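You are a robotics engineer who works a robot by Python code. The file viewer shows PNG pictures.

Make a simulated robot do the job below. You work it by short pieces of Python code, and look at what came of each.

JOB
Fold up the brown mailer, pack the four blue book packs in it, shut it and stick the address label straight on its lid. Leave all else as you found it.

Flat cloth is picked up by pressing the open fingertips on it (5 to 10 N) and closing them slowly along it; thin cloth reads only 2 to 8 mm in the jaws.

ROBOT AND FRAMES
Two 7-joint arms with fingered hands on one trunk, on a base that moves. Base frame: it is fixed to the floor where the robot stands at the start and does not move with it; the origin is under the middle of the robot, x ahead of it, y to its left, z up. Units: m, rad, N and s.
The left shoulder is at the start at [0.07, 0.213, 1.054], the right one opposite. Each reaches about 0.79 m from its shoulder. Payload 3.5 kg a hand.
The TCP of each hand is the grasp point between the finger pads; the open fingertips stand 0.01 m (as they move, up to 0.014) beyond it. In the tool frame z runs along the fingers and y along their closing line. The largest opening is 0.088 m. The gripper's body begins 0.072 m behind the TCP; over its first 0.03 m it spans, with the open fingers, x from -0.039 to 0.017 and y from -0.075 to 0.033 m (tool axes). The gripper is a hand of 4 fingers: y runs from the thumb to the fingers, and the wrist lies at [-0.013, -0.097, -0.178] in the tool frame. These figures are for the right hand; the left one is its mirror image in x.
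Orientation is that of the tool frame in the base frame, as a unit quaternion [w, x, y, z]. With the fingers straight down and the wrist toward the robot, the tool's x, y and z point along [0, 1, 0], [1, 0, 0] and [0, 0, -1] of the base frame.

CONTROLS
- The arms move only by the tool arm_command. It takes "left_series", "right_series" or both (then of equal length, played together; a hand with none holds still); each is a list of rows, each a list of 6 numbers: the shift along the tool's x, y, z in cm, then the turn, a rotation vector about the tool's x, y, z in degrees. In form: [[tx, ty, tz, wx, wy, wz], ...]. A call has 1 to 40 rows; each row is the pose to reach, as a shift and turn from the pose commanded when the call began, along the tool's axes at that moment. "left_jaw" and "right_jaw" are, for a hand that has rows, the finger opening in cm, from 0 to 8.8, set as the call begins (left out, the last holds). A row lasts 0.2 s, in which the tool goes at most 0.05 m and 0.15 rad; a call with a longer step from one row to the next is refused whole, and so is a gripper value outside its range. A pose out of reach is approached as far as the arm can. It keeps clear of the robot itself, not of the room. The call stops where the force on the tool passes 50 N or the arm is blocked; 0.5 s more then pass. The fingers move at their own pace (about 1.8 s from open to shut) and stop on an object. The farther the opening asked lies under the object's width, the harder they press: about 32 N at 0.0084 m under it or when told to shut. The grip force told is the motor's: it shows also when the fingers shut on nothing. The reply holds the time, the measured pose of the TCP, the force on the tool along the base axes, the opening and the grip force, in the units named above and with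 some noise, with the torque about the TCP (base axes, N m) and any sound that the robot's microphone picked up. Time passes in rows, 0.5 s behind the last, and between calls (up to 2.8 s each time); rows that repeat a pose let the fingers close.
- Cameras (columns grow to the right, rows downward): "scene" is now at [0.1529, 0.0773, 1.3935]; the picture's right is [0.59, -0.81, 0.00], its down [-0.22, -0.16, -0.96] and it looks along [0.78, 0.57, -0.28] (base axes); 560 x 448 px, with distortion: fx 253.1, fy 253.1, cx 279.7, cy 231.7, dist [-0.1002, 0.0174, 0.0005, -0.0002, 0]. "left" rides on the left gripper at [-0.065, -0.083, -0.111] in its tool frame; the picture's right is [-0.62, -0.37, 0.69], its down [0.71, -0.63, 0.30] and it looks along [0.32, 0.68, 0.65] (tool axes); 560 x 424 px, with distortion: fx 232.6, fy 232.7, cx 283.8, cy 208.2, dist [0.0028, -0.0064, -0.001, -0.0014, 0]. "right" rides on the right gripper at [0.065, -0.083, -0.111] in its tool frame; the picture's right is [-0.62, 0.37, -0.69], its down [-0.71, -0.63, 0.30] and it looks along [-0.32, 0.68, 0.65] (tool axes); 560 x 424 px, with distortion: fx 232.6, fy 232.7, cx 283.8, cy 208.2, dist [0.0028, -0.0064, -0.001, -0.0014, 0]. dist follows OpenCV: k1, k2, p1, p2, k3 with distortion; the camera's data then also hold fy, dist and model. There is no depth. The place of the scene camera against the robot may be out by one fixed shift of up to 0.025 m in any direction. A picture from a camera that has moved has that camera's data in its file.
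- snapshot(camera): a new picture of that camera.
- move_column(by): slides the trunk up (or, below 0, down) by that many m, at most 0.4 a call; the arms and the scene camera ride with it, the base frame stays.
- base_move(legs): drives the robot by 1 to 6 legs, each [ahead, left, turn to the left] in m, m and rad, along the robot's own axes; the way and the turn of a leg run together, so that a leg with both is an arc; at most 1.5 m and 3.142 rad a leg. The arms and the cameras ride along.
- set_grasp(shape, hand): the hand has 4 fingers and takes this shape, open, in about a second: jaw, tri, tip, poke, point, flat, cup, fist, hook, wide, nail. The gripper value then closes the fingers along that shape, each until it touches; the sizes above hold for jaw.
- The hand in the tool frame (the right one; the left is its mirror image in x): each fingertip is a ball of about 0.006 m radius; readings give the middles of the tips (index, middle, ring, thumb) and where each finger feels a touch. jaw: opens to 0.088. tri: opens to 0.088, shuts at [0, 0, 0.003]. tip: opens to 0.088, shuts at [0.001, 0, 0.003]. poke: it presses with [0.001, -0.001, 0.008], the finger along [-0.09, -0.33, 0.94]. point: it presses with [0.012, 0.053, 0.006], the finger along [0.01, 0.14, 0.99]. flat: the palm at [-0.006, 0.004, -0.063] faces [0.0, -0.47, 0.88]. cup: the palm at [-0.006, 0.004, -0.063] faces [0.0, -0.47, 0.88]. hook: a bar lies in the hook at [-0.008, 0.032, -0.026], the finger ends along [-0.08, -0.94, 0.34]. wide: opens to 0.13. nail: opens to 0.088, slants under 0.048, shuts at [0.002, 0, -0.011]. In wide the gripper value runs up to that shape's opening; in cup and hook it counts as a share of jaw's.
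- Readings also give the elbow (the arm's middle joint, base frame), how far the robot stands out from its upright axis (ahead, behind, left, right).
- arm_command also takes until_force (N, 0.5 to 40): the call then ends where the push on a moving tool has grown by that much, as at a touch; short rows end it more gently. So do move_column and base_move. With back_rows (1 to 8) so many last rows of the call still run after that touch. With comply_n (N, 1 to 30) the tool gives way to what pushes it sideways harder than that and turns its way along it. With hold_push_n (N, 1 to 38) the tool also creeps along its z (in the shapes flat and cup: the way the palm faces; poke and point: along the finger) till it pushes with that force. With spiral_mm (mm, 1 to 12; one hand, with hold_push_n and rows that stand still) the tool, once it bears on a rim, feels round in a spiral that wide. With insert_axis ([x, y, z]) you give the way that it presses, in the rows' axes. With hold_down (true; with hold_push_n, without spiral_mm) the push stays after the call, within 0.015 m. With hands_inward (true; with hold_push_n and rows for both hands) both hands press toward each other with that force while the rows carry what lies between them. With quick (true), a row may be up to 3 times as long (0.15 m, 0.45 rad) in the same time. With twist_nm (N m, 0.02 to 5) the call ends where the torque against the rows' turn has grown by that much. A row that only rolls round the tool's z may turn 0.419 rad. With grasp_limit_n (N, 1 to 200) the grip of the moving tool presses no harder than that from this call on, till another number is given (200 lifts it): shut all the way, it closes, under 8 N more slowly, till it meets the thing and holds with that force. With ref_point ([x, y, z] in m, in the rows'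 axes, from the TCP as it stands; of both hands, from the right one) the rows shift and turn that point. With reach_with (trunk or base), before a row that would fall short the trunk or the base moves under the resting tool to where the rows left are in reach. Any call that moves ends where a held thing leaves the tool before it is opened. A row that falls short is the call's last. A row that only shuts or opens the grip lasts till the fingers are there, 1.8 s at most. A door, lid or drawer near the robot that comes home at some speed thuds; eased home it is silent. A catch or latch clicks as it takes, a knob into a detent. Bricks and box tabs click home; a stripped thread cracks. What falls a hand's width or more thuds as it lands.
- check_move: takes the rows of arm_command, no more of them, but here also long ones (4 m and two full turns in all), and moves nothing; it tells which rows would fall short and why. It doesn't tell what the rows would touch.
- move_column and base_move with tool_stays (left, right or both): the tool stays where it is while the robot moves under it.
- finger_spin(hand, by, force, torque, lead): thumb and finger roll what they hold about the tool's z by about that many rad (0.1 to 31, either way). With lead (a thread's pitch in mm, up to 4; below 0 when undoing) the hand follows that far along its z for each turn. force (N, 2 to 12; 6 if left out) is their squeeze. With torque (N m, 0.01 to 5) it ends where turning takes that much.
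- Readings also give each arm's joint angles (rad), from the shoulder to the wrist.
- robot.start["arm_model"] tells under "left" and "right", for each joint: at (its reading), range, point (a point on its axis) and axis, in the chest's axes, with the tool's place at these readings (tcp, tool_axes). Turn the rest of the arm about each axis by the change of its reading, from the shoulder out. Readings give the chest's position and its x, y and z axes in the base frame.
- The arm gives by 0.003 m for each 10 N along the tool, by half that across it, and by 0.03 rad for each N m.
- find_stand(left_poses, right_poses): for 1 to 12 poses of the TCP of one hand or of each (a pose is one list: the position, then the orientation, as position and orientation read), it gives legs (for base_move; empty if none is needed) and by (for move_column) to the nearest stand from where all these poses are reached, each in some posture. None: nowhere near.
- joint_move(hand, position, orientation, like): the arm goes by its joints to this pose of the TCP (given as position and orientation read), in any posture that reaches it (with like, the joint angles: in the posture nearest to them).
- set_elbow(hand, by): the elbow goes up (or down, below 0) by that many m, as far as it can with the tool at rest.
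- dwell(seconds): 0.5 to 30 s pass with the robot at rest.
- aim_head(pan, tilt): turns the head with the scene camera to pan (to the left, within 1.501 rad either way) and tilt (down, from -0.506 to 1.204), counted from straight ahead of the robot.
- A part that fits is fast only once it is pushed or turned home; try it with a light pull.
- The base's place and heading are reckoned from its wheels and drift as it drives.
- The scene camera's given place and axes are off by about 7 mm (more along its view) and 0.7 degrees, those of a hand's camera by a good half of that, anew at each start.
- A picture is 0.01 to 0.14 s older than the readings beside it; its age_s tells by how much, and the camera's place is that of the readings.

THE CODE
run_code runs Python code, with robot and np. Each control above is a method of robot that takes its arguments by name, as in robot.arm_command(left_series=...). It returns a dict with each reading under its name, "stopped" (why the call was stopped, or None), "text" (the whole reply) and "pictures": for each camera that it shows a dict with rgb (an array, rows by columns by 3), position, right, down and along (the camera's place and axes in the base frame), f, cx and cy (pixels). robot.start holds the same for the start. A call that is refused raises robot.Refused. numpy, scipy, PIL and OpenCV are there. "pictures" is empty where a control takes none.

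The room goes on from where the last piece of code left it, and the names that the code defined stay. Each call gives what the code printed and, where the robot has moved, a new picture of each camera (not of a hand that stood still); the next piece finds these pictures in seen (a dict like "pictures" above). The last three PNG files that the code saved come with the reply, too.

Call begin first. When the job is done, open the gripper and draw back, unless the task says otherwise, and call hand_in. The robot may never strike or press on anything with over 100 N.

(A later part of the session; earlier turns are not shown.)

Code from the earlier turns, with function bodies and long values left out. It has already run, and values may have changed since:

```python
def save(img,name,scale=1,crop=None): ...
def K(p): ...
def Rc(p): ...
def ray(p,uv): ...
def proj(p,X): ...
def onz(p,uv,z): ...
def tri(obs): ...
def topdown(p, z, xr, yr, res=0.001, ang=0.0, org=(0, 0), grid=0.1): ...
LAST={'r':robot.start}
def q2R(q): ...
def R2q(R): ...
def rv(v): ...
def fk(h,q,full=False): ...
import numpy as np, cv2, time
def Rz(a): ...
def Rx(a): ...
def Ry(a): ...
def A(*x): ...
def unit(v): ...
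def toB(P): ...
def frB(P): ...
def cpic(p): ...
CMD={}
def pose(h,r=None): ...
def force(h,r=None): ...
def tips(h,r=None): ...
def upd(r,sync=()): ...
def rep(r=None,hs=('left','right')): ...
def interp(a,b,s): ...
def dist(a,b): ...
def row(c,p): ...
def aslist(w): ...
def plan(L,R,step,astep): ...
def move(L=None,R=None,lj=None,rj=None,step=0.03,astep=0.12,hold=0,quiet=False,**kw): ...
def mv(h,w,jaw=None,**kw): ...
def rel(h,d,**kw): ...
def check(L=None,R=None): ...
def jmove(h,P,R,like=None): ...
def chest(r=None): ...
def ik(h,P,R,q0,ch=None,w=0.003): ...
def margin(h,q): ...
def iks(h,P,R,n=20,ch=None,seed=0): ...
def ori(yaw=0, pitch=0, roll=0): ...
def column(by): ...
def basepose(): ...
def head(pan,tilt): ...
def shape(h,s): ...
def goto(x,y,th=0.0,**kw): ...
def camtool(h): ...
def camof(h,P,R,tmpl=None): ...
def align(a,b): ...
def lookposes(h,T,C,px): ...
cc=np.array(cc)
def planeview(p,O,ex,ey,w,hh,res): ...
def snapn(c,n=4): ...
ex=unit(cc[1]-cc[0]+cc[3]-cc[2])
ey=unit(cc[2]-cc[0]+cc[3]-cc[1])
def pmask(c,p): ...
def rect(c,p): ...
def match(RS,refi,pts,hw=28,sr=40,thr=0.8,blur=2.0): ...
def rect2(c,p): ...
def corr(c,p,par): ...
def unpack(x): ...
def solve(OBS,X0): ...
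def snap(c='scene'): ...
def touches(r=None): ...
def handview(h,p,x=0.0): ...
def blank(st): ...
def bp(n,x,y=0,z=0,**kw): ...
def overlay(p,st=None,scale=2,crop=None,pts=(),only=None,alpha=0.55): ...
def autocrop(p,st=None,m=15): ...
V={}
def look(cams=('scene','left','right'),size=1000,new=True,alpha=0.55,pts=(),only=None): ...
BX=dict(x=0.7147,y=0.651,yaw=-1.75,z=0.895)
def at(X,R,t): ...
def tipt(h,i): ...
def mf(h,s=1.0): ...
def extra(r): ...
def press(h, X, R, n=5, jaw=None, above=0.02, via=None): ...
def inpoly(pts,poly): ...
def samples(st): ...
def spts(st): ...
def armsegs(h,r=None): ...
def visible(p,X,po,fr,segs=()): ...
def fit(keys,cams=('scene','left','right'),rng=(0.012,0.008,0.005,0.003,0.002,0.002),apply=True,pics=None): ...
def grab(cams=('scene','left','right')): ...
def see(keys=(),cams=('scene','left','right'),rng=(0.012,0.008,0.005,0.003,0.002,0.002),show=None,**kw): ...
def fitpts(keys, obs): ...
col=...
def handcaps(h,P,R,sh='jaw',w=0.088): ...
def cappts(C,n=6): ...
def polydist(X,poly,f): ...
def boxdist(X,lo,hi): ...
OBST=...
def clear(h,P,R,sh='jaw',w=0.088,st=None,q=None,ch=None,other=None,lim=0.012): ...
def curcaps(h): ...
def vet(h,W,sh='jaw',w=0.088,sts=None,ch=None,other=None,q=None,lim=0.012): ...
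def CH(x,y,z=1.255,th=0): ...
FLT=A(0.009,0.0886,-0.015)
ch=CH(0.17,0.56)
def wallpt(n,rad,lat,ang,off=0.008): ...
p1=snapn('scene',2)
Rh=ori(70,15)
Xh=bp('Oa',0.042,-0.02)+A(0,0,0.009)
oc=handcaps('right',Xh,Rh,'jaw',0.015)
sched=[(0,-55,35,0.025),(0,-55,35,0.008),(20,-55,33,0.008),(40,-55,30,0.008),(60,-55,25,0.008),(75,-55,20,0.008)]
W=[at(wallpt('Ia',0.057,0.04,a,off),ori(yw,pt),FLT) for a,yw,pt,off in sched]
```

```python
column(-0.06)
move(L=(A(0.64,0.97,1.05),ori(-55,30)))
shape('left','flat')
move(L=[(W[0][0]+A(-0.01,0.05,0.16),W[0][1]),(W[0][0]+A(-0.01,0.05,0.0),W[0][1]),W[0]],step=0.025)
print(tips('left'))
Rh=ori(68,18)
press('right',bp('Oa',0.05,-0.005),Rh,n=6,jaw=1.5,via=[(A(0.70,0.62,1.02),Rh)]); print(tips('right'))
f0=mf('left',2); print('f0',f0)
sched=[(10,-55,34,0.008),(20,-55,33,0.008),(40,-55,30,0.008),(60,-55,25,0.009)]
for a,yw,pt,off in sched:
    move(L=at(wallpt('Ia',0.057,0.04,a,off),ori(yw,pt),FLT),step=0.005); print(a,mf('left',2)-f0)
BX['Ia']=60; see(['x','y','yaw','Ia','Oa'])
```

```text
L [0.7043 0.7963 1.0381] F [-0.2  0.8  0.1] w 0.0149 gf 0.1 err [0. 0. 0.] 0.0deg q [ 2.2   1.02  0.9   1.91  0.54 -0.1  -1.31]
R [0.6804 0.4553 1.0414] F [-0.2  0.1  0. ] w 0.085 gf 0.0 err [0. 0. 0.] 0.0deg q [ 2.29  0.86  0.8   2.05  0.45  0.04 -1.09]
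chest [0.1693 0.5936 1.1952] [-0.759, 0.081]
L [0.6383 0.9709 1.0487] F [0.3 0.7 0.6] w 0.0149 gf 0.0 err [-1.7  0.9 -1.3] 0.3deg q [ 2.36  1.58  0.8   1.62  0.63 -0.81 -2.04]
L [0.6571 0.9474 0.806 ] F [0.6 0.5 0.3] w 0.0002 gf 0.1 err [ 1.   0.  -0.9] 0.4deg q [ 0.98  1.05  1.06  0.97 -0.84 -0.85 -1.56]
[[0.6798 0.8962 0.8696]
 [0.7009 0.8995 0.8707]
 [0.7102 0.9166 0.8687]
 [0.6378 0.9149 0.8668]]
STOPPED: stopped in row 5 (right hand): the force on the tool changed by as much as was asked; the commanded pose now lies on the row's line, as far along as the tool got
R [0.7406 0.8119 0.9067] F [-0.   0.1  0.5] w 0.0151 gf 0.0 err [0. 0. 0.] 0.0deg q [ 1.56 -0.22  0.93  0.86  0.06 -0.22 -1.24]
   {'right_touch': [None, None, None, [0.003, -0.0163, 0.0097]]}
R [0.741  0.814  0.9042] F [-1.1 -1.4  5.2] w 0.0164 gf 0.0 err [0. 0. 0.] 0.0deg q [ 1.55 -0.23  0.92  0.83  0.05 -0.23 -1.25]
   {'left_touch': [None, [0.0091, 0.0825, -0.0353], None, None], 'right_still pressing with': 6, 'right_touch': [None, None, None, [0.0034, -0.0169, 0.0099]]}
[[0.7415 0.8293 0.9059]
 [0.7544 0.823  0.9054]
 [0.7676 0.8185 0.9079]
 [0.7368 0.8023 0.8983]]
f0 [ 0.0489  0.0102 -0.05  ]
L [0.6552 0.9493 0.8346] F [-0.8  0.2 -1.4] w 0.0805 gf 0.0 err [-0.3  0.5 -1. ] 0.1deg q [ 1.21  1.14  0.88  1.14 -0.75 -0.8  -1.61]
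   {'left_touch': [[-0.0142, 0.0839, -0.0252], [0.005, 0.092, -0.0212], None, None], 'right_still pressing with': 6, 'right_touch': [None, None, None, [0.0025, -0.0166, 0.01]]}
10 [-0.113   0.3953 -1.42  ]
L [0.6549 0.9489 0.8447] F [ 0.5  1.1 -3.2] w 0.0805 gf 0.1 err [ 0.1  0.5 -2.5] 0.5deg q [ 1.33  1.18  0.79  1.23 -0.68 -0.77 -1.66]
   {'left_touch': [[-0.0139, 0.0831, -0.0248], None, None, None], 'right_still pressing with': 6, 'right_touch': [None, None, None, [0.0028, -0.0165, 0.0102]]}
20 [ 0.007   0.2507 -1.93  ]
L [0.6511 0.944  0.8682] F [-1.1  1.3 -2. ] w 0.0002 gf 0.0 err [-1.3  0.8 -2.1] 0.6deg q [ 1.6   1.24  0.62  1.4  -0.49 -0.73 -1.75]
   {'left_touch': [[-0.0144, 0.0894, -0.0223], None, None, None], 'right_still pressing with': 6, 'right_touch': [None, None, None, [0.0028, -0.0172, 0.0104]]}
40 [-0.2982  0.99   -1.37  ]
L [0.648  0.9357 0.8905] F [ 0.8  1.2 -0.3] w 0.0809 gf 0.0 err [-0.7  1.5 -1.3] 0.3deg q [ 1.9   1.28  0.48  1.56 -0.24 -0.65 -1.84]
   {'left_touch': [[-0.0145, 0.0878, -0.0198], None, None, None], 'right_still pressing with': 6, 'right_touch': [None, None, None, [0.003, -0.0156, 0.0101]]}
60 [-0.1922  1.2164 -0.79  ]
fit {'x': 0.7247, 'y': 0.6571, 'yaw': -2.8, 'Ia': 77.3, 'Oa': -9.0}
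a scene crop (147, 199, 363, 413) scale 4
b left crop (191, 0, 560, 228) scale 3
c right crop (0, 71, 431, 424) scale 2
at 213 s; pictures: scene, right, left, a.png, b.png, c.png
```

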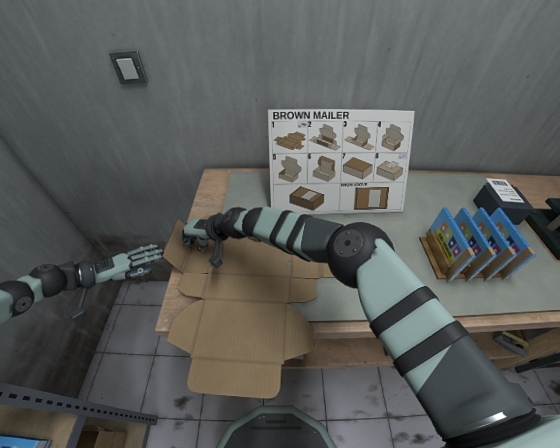

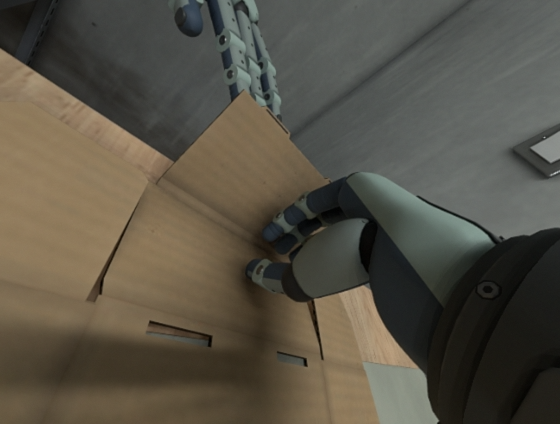

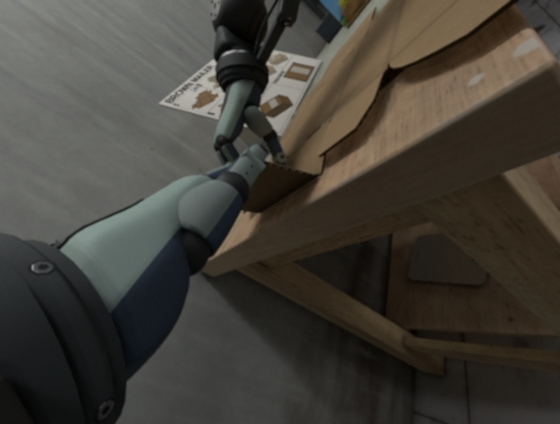

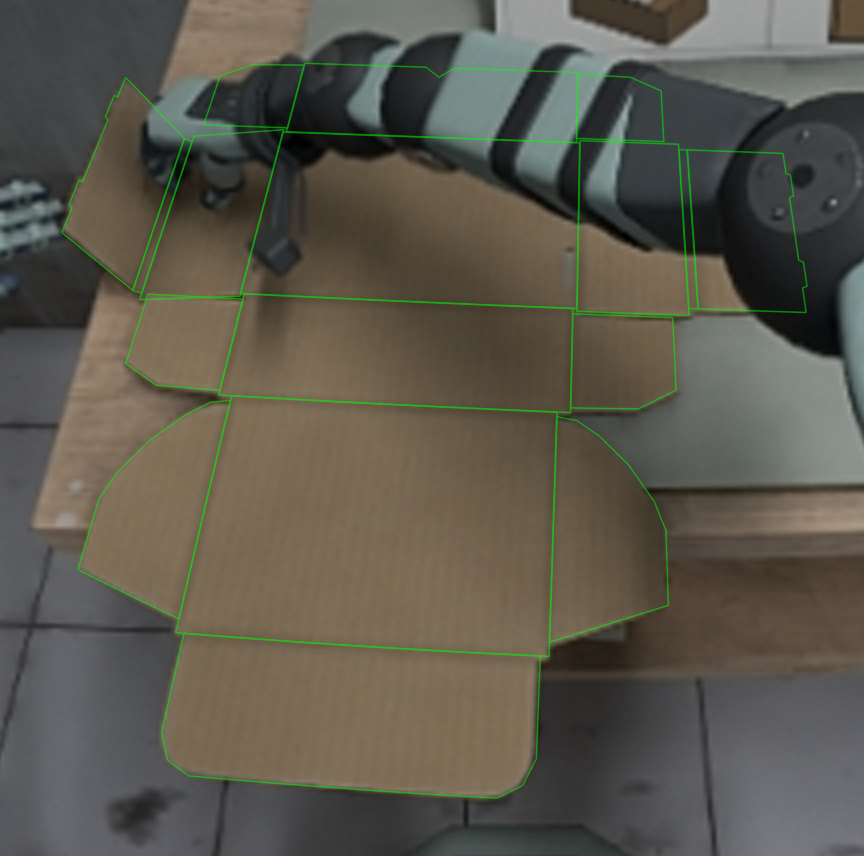

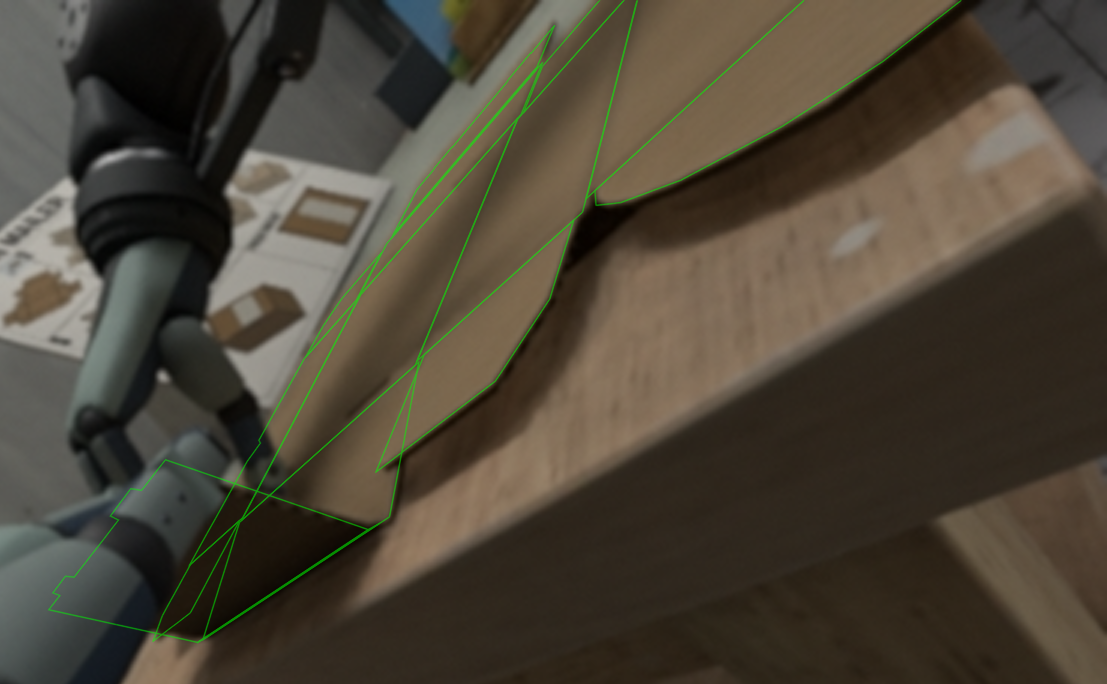

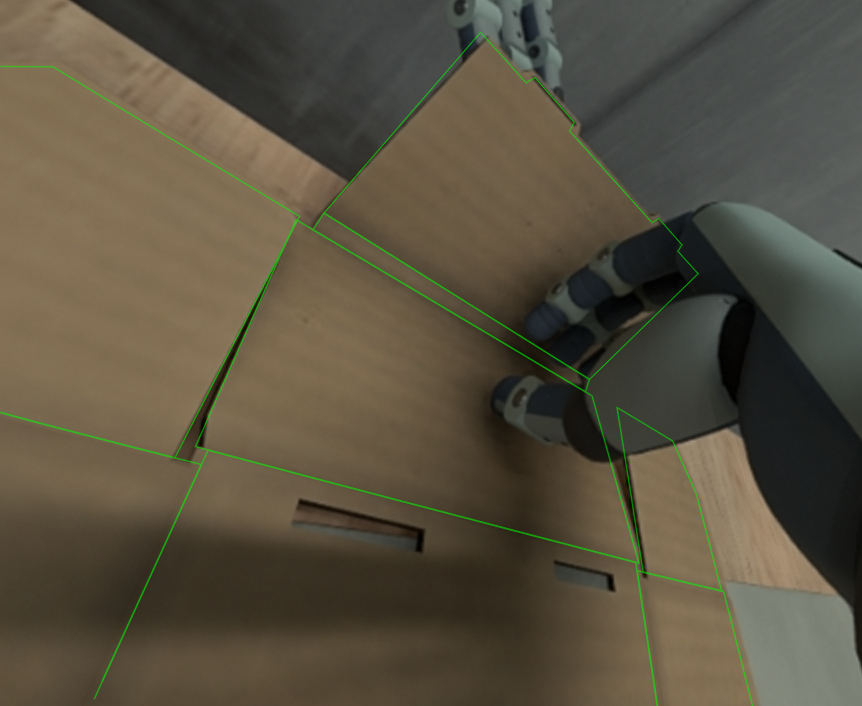

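```python
rel('left',A(-0.01,0.055,0.0),step=0.008,hold=5)
grab(); 
for a in (35,50): 
    BX['Ia']=a; fit(['Ia'],apply=False)
look(('right','left'),new=False)
```

```text
L [0.6392 0.9893 0.8909] F [ 0.6  0.3 -1.1] w 0.0807 gf 0.0 err [ 0.5  0.1 -0.9] 0.1deg q [ 1.88  1.32  0.47  1.4  -0.28 -0.83 -1.82]
   {'right_still pressing with': 6, 'right_touch': [None, None, None, [0.0031, -0.016, 0.0096]]}
fit {'Ia': 39.1}
fit {'Ia': 39.1}
a right crop (0, 77, 434, 424) scale 2
b left crop (212, 0, 560, 213) scale 3
at 216 s; pictures: scene, left, a.png, b.png
```

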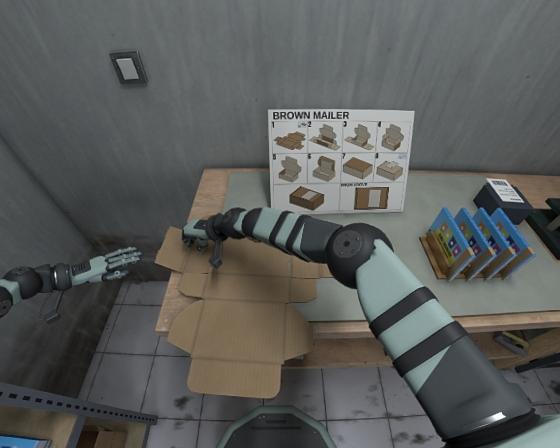

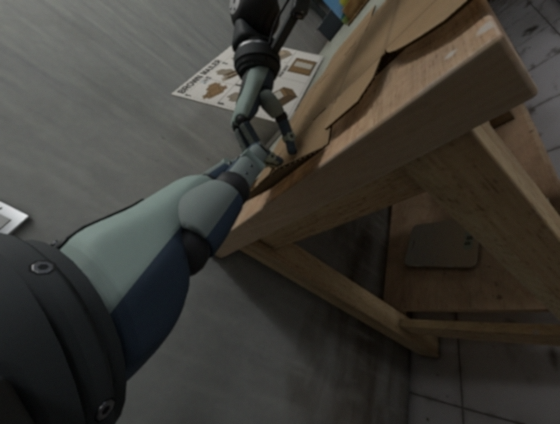

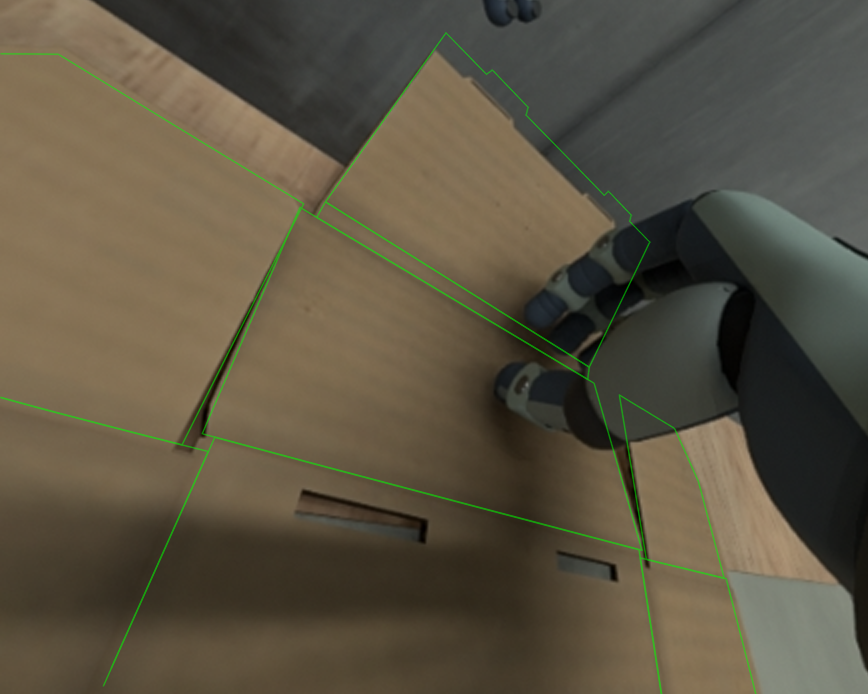

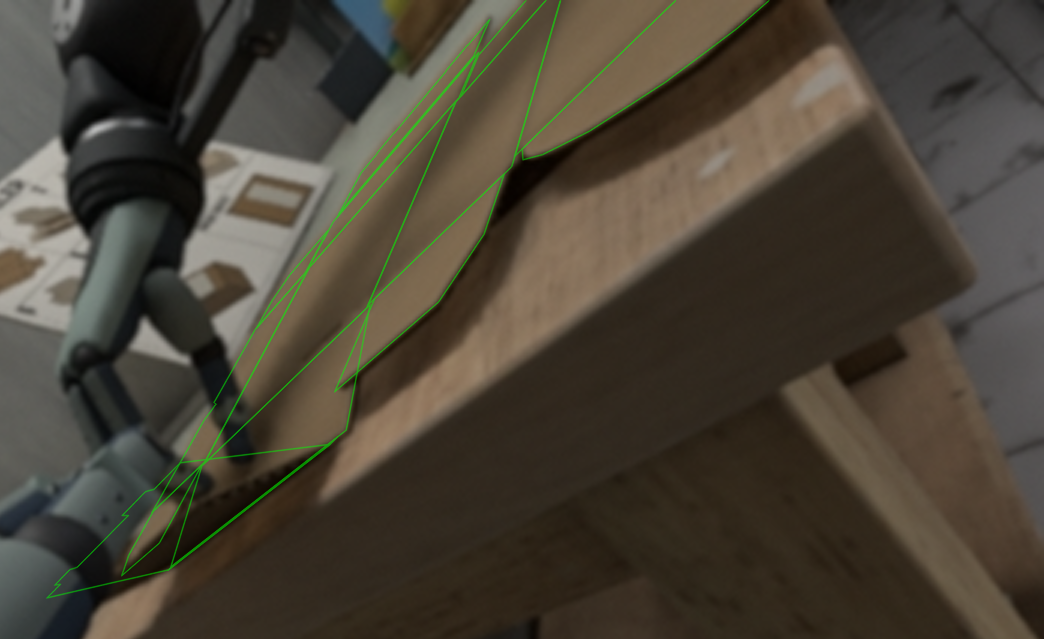

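```python
BX['Ia']=39; BX['Oa']=0
move(L=(A(0.60,0.99,1.0),CMD['left'][1]),R=(CMD['right'][0]+A(-0.01,-0.04,0.1),CMD['right'][1]))
move(R=(A(0.68,0.55,1.05),ori(60,18)))
goto(0.16,0.52,0)
see(['x','y','yaw','Ia'],show=('scene',))
Rh=ori(72,18); Xh=bp('floor',-0.02,-0.045)+A(0,0,0.012); oc=handcaps('right',Xh,Rh,'jaw',0.015)
vet('right',[(Xh,Rh)],w=0.015)
sched=[(0,0.19,-55,41,0.028),(0,0.19,-55,41,0.008),(14,0.18,-50,41,0.008),(27,0.13,-45,38,0.008),(45,0.085,-40,30,0.008),(65,0.058,-35,22,0.008),(85,0.055,-30,15,0.008)]
W=[at(wallpt('B',rad,-0.04,a,off),ori(yw,pt),FLT) for a,rad,yw,pt,off in sched]
vet('left',W,'flat',sts=[{'B':s[0]} for s in sched],other=oc)
for a in (80,90,100): print(a,clear('right',Xh,Rh,'jaw',0.015,{**BX,'B':a}))
app=[(A(0.46,0.90,0.98),W[0][1]),(A(0.41,0.90,0.80),W[0][1])]
vet('left',[CMD['left']]+app,'flat',lim=0.03)
check(L=app+W)
```

```text
L [0.6007 0.9889 1.0002] F [ 0.  -0.4 -0.1] w 0.0807 gf 0.2 err [ 0.7 -1.1  0.2] 0.1deg q [ 2.6   1.71  0.62  1.63  0.91 -0.73 -2.29]
R [0.7298 0.7753 1.0012] F [-0.6 -0.1 -0.4] w 0.0165 gf 0.1 err [-1.2  1.3 -3. ] 0.2deg q [ 1.84 -0.03  0.98  1.22  0.11 -0.18 -1.14]
R [0.6805 0.5507 1.046 ] F [1.4 0.3 0.3] w 0.0165 gf 0.1 err [ 0.5  0.7 -4. ] 0.2deg q [ 2.16  0.69  0.83  1.94  0.14 -0.09 -1.27]
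L [0.5928 0.9182 1.    ] F [ 0.2 -0.2 -0.2] w 0.0807 gf 0.1 err [0. 0. 0.] 0.0deg q [ 2.6   1.71  0.62  1.63  0.91 -0.74 -2.29]
R [0.6733 0.479  1.0459] F [-1.6  0.2 -0.7] w 0.0165 gf 0.1 err [0. 0. 0.] 0.0deg q [ 2.16  0.69  0.83  1.94  0.14 -0.09 -1.27]
base [ 0.1598  0.5233 -0.0011] [0.558, 0.265, 0.59, 0.46]
fit {'x': 0.7226, 'y': 0.657, 'yaw': -3.5, 'Ia': 35.6}
a scene crop (110, 198, 335, 409) scale 4
0 [0.7   0.613 0.907] ok [ 1.7  0.2  0.9  1.4 -0.1 -0.2 -1.4] m0.61 {'thT|floor': -1, 'thT|mat': 2, 'midT|floor': 6, 'idxT|floor': 6, 'thT|bench': 7, 'rngT|floor': 9}
0 [0.427 0.754 0.798] ok [ 2.3  2.3  0.2  1.9  0.6 -0.6 -2.9] m0.13 {}
1 [0.427 0.754 0.818] ok [ 2.3  2.3  0.3  2.   0.6 -0.6 -2.8] m0.17 {'midT|T': -1, 'rngT|T': -1, 'midT|L': 0, 'rngT|L': 0, 'palm|T': 0, 'idxT|T': 1}
2 [0.437 0.75  0.861] ok [ 2.2  2.4  0.4  2.2  0.6 -0.5 -2.7] m0.15 {'rngT|L': 0, 'midT|L': 1, 'midT|T': 6, 'rngT|T': 6, 'rngT|Wa': 10, 'idxT|L': 11}
3 [0.488 0.745 0.881] ok [ 2.3  2.4  0.4  2.2  0.5 -0.3 -2.5] m0.17 {'rngT|L': -1, 'midT|L': 1}
4 [0.532 0.743 0.892] ok [ 2.5  2.3  0.3  2.3  0.6  0.  -2.3] m0.23 {'rngT|L': -3, 'midT|L': 1, 'rngT|B': 6, 'midT|B': 9}
5 [0.557 0.739 0.897] ok [ 2.7  2.2  0.2  2.3  0.7  0.3 -2.1] m0.20 {'rngT|B': -2, 'midT|B': 1, 'rngT|L': 6, 'midT|L': 8}
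6 [0.569 0.735 0.912] OTHER [ 2.3  1.  -0.1  2.4 -0.4  0.5 -1.6] m0.14 {'rngT|B': 0, 'midT|B': 1, 'rngT|L': 8, 'midT|L': 11}
80 {'camarm|Wb': -4, 'thT|floor': -1, 'thT|mat': 2, 'midT|floor': 6, 'idxT|floor': 6, 'cam|Wb': 7}
90 {'wrist|Wb': -6, 'camarm|Wb': -6, 'thT|floor': -1, 'thT|mat': 2, 'midT|floor': 6, 'idxT|floor': 6}
100 {'wrist|Wb': -27, 'camarm|Wb': -9, 'palm|Wb': -4, 'thT|floor': -1, 'palm|L': -1, 'thT|mat': 2}
0 [0.593 0.918 1.   ] ok [ 2.6  1.7  0.6  1.6  0.9 -0.8 -2.3] m0.38 {}
1 [0.46 0.9  0.98] ok [ 2.2  2.2  1.1  1.9  1.1 -0.9 -2.6] m0.34 {}
2 [0.41 0.9  0.8 ] ok [ 2.3  2.1  0.3  1.4  0.7 -1.1 -3. ] m0.02 {}
every row is in reach
left fingertips at the last pose, as now bent (base frame): [[0.275, 0.891, 0.953], [0.283, 0.91, 0.947], [0.278, 0.928, 0.952], [0.236, 0.871, 0.963]]
at 221 s; pictures: scene, right, left, a.png
```

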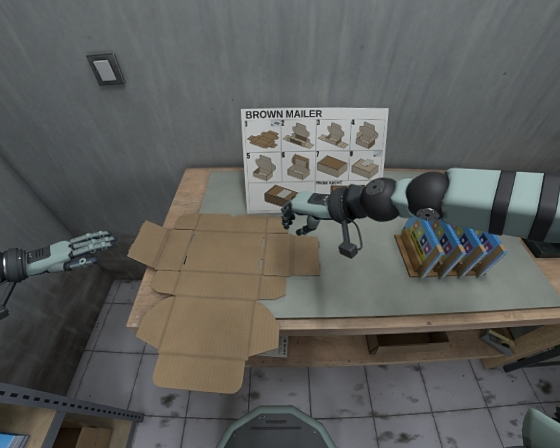

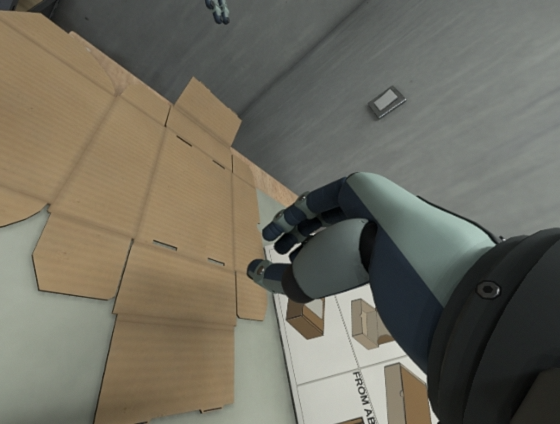

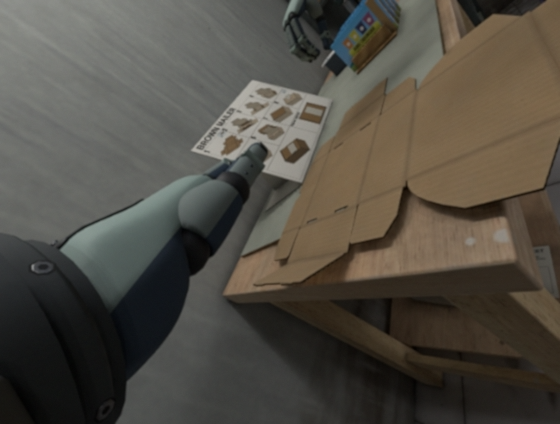

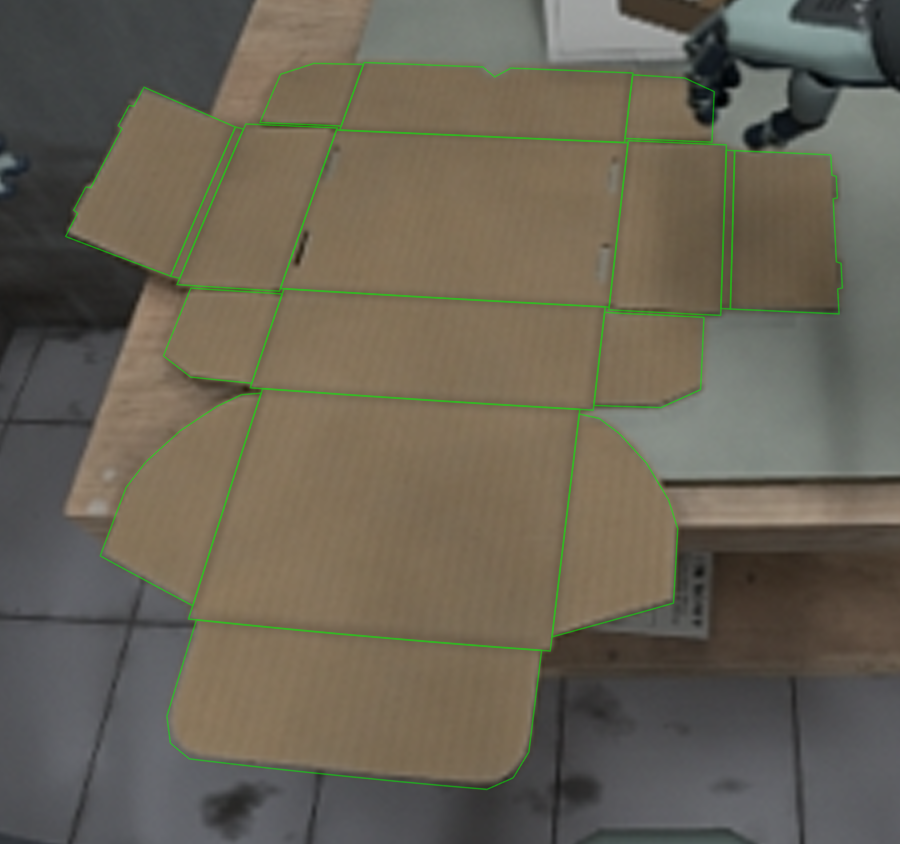

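```python
def elbow(h,by):
    r=upd(robot.set_elbow(hand=h,by=float(by))); rep(r,(h,)); print('elbow',toB(r[h+'_elbow']),r['stands out']); return r
move(L=app[0]); elbow('left',-0.15)
Rh=ori(75,22)
press('right',bp('floor',-0.008,-0.045),Rh,n=8,jaw=1.5)
move(L=[app[1],W[0]],step=0.02); print(toB(LAST['r']['left_elbow']),LAST['r']['stands out'])
f0=mf('left',1.5)
for w_,s in zip(W[1:6],sched[1:6]):
    r=move(L=w_,step=0.008); print(s[0],mf('left',1)-f0)
    if r['stopped']: break
BX['B']=65; see(['x','y','yaw','B','L'])
```

```text
L [0.4589 0.9016 0.9811] F [-1.   0.8  0.5] w 0.0807 gf 0.1 err [-1.1  1.6  1.1] 0.2deg q [ 2.29  2.25  1.07  1.86  1.2  -0.87 -2.59]
L [0.4583 0.9016 0.9811] F [-0.9  0.1  0.3] w 0.0807 gf 0.1 err [-1.7  1.6  1.1] 0.2deg q [ 2.44  2.3   1.07  1.83  1.38 -0.81 -2.64]
   {'left hand out of reach, approached as far as the arm can': 'row 1'}
elbow [0.1262 0.9728 1.0528] [0.558, 0.265, 0.616, 0.458]
STOPPED: stopped in row 5 (right hand): the force on the tool changed by as much as was asked; the commanded pose now lies on the row's line, as far along as the tool got
R [0.7101 0.6135 0.9108] F [-0.5 -0.6  0. ] w 0.0165 gf 0.0 err [0. 0. 0.] 0.0deg q [ 1.65  0.22  0.86  1.33 -0.15 -0.24 -1.45]
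R [0.7123 0.616  0.91  ] F [-0.9 -0.7  5.8] w 0.017 gf 0.0 err [0. 0. 0.] 0.0deg q [ 1.65  0.21  0.86  1.31 -0.16 -0.25 -1.44]
   {'right_still pressing with': 8, 'right_touch': [None, None, None, [0.0033, -0.0163, 0.0099]]}
L [0.4247 0.7566 0.7965] F [-1.2  0.6 -0.4] w 0.0807 gf 0.0 err [-2.2  2.6 -1.1] 0.2deg q [ 2.25  2.18  0.07  1.92  0.31 -0.66 -2.76]
   {'right_still pressing with': 8, 'right_touch': [None, None, None, [0.0026, -0.017, 0.0102]]}
[0.1172 0.9778 1.0647] [0.592, 0.265, 0.529, 0.328]
L [0.4256 0.7566 0.815 ] F [ 0.9 -0.2 -0.1] w 0.0807 gf 0.0 err [-1.2  2.5 -2.6] 0.2deg q [ 2.17  2.16  0.15  1.99  0.29 -0.64 -2.72]
   {'right_still pressing with': 8, 'right_touch': [None, None, None, [0.0033, -0.0155, 0.0096]]}
0 [-0.2796  0.0868 -0.07  ]
L [0.4355 0.752  0.861 ] F [-0.2  0.4 -1.4] w 0.0001 gf 0.0 err [-1.3  2.4 -0.3] 0.5deg q [ 2.04  2.22  0.33  2.17  0.27 -0.51 -2.62]
   {'left_touch': [None, None, [0.0279, 0.0774, -0.0358], None], 'right_still pressing with': 8, 'right_touch': [None, None, None, [0.0027, -0.0153, 0.0101]]}
14 [-0.1927  0.013  -0.93  ]
L [0.4874 0.748  0.8788] F [-1.3  0.2 -1.4] w 0.0001 gf 0.0 err [-0.7  3.3 -1.7] 0.4deg q [ 2.18  2.18  0.32  2.24  0.26 -0.28 -2.47]
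   {'left_touch': [None, None, [0.0308, 0.0854, -0.024], None], 'right_still pressing with': 8, 'right_touch': [None, None, None, [0.0022, -0.0138, 0.0105]]}
27 [-0.8723 -0.3534 -2.23  ]
L [0.5317 0.7447 0.8919] F [-2.8 -0.  -1.8] w 0.0001 gf 0.1 err [-0.4  2.1 -0.3] 0.6deg q [ 2.39  2.08  0.24  2.3   0.3   0.04 -2.28]
   {'left_touch': [None, None, [0.0309, 0.0879, -0.0198], None], 'right_still pressing with': 8, 'right_touch': [None, None, None, [0.0032, -0.0161, 0.01]]}
45 [-2.3071 -0.399  -2.46  ]
L [0.5571 0.743  0.8974] F [-3.1  1.   0. ] w 0.0001 gf 0.0 err [0.1 3.6 0.3] 0.3deg q [ 2.65  1.96  0.07  2.33  0.38  0.28 -2.06]
   {'left_touch': [None, None, [0.0319, 0.0904, -0.0222], None], 'right_still pressing with': 8, 'right_touch': [None, None, None, [0.0029, -0.0171, 0.0097]]}
65 [-4.2823  1.0894  0.95  ]
fit {'x': 0.7275, 'y': 0.6585, 'yaw': -2.4, 'B': 53.4, 'L': 15.6}
a scene crop (105, 197, 334, 289) scale 4
b left crop (0, 0, 387, 390) scale 2
c right crop (0, 0, 410, 424) scale 2
at 249 s; pictures: scene, right, left, a.png, b.png, c.png
```

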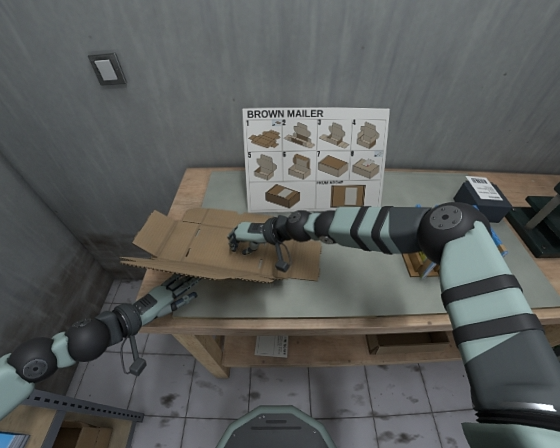

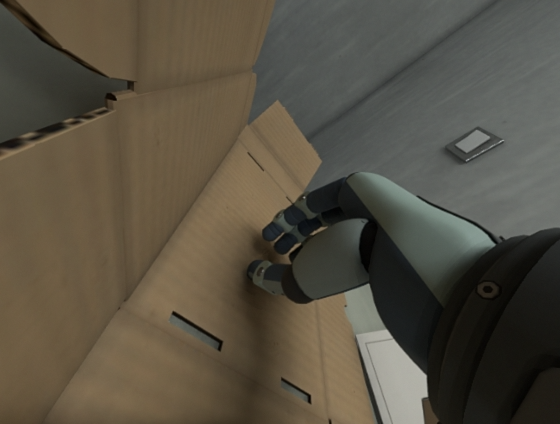

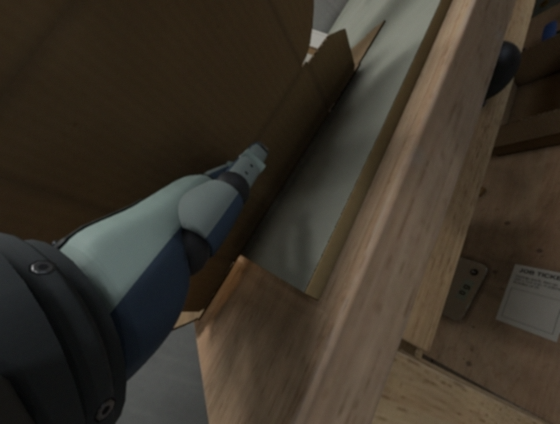

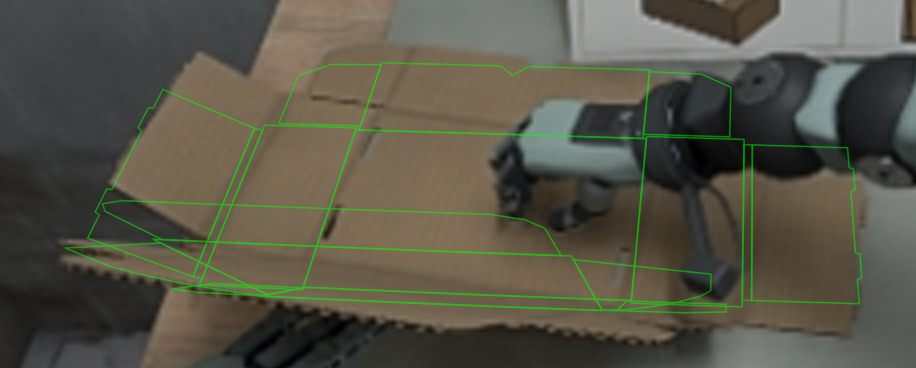

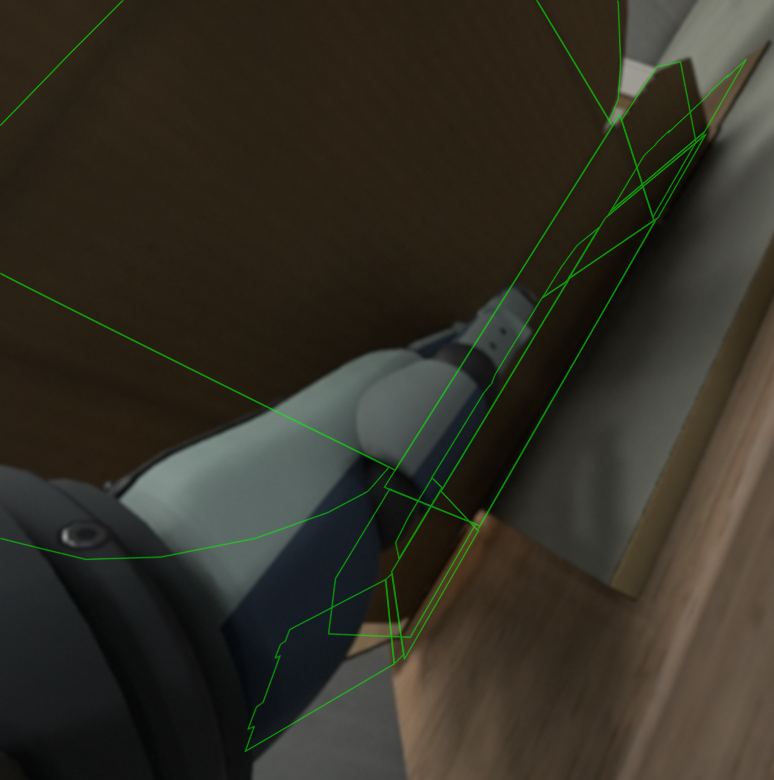

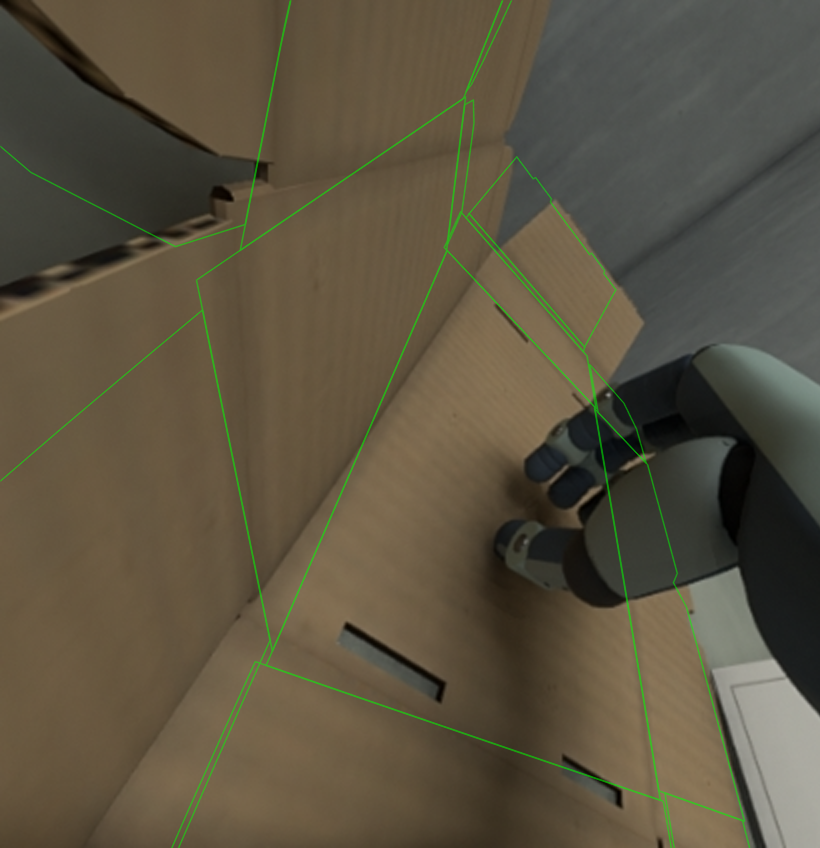

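```python
BX.update(x=0.735,y=0.652,yaw=-10,B=62,L=2)
fit(['x','y','yaw','B','L'],rng=(0.02,0.012,0.008,0.005,0.003,0.002)); look(new=False)
```

```text
fit {'x': 0.7344, 'y': 0.6545, 'yaw': -10.0, 'B': 54.1, 'L': 10.5}
a scene crop (104, 192, 336, 296) scale 4
b left crop (0, 0, 400, 368) scale 2
c right crop (7, 0, 410, 424) scale 2
at 249 s; pictures: a.png, b.png, c.png
```

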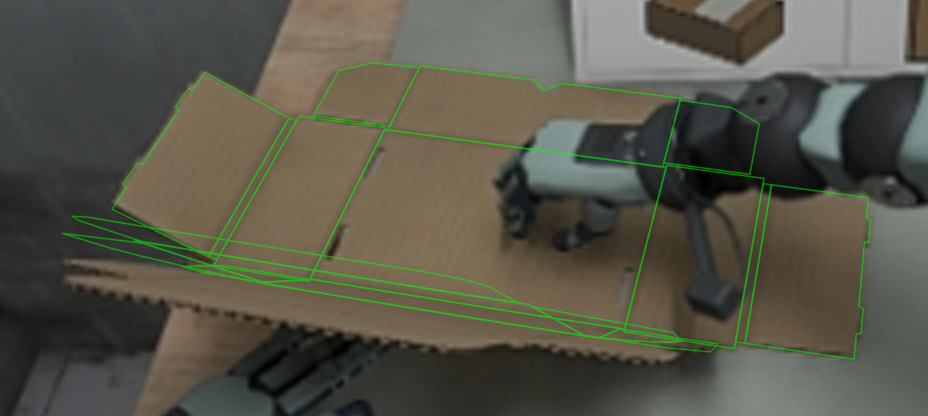

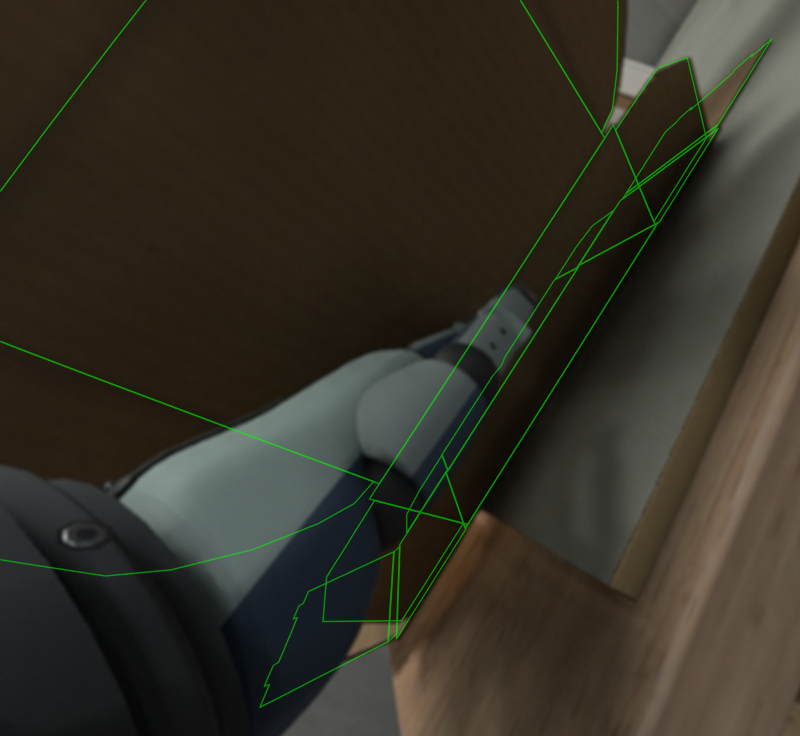

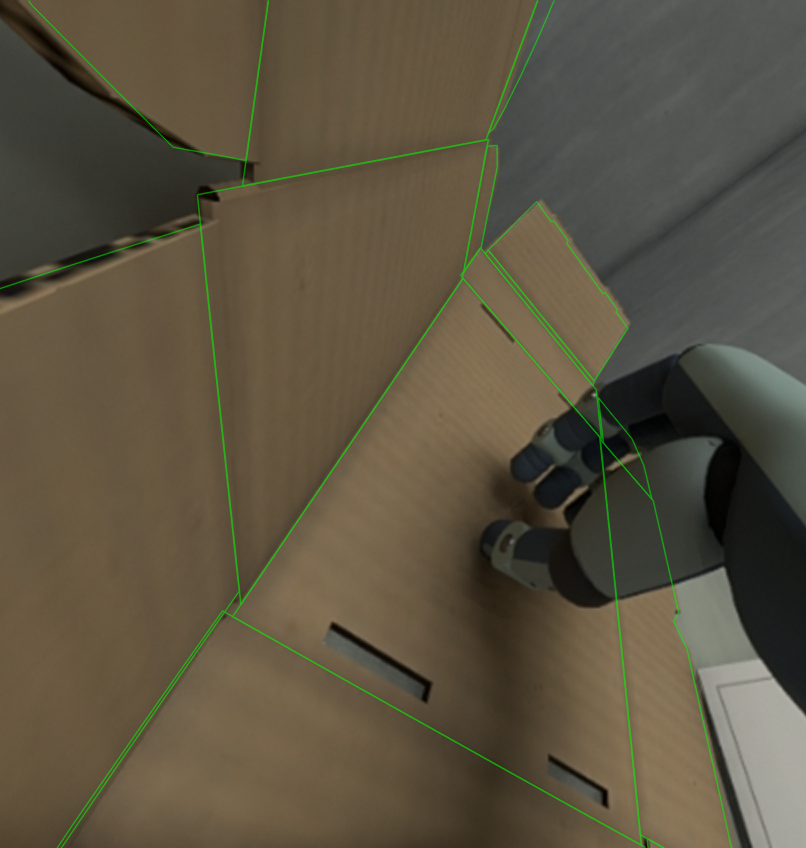

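```python
BX.update(B=57,L=0); fit(['B'],rng=(0.008,0.005,0.003,0.002))
rel('left',A(-0.07,0.03,-0.02),step=0.01,hold=3)
grab()
for a in (15,25,35):
    BX['B']=a; fit(['B'],cams=('scene','right'),apply=False,rng=(0.02,0.012,0.008,0.004))
BX['B']=25
look(new=False)
```

```text
fit {'B': 56.1}
L [0.4868 0.772  0.878 ] F [-0.3  0.   0.3] w 0.0001 gf 0.0 err [-0.3  2.5  0.9] 0.3deg q [ 2.11  2.16  0.48  2.4   0.38  0.12 -2.27]
   {'right_still pressing with': 8, 'right_touch': [None, None, None, [0.003, -0.0161, 0.0103]]}
fit {'B': 27.3}
fit {'B': 27.3}
fit {'B': 27.4}
a scene crop (103, 192, 335, 377) scale 4
b left crop (0, 0, 360, 312) scale 3
c right crop (0, 0, 408, 424) scale 2
at 252 s; pictures: scene, left, a.png, b.png, c.png
```

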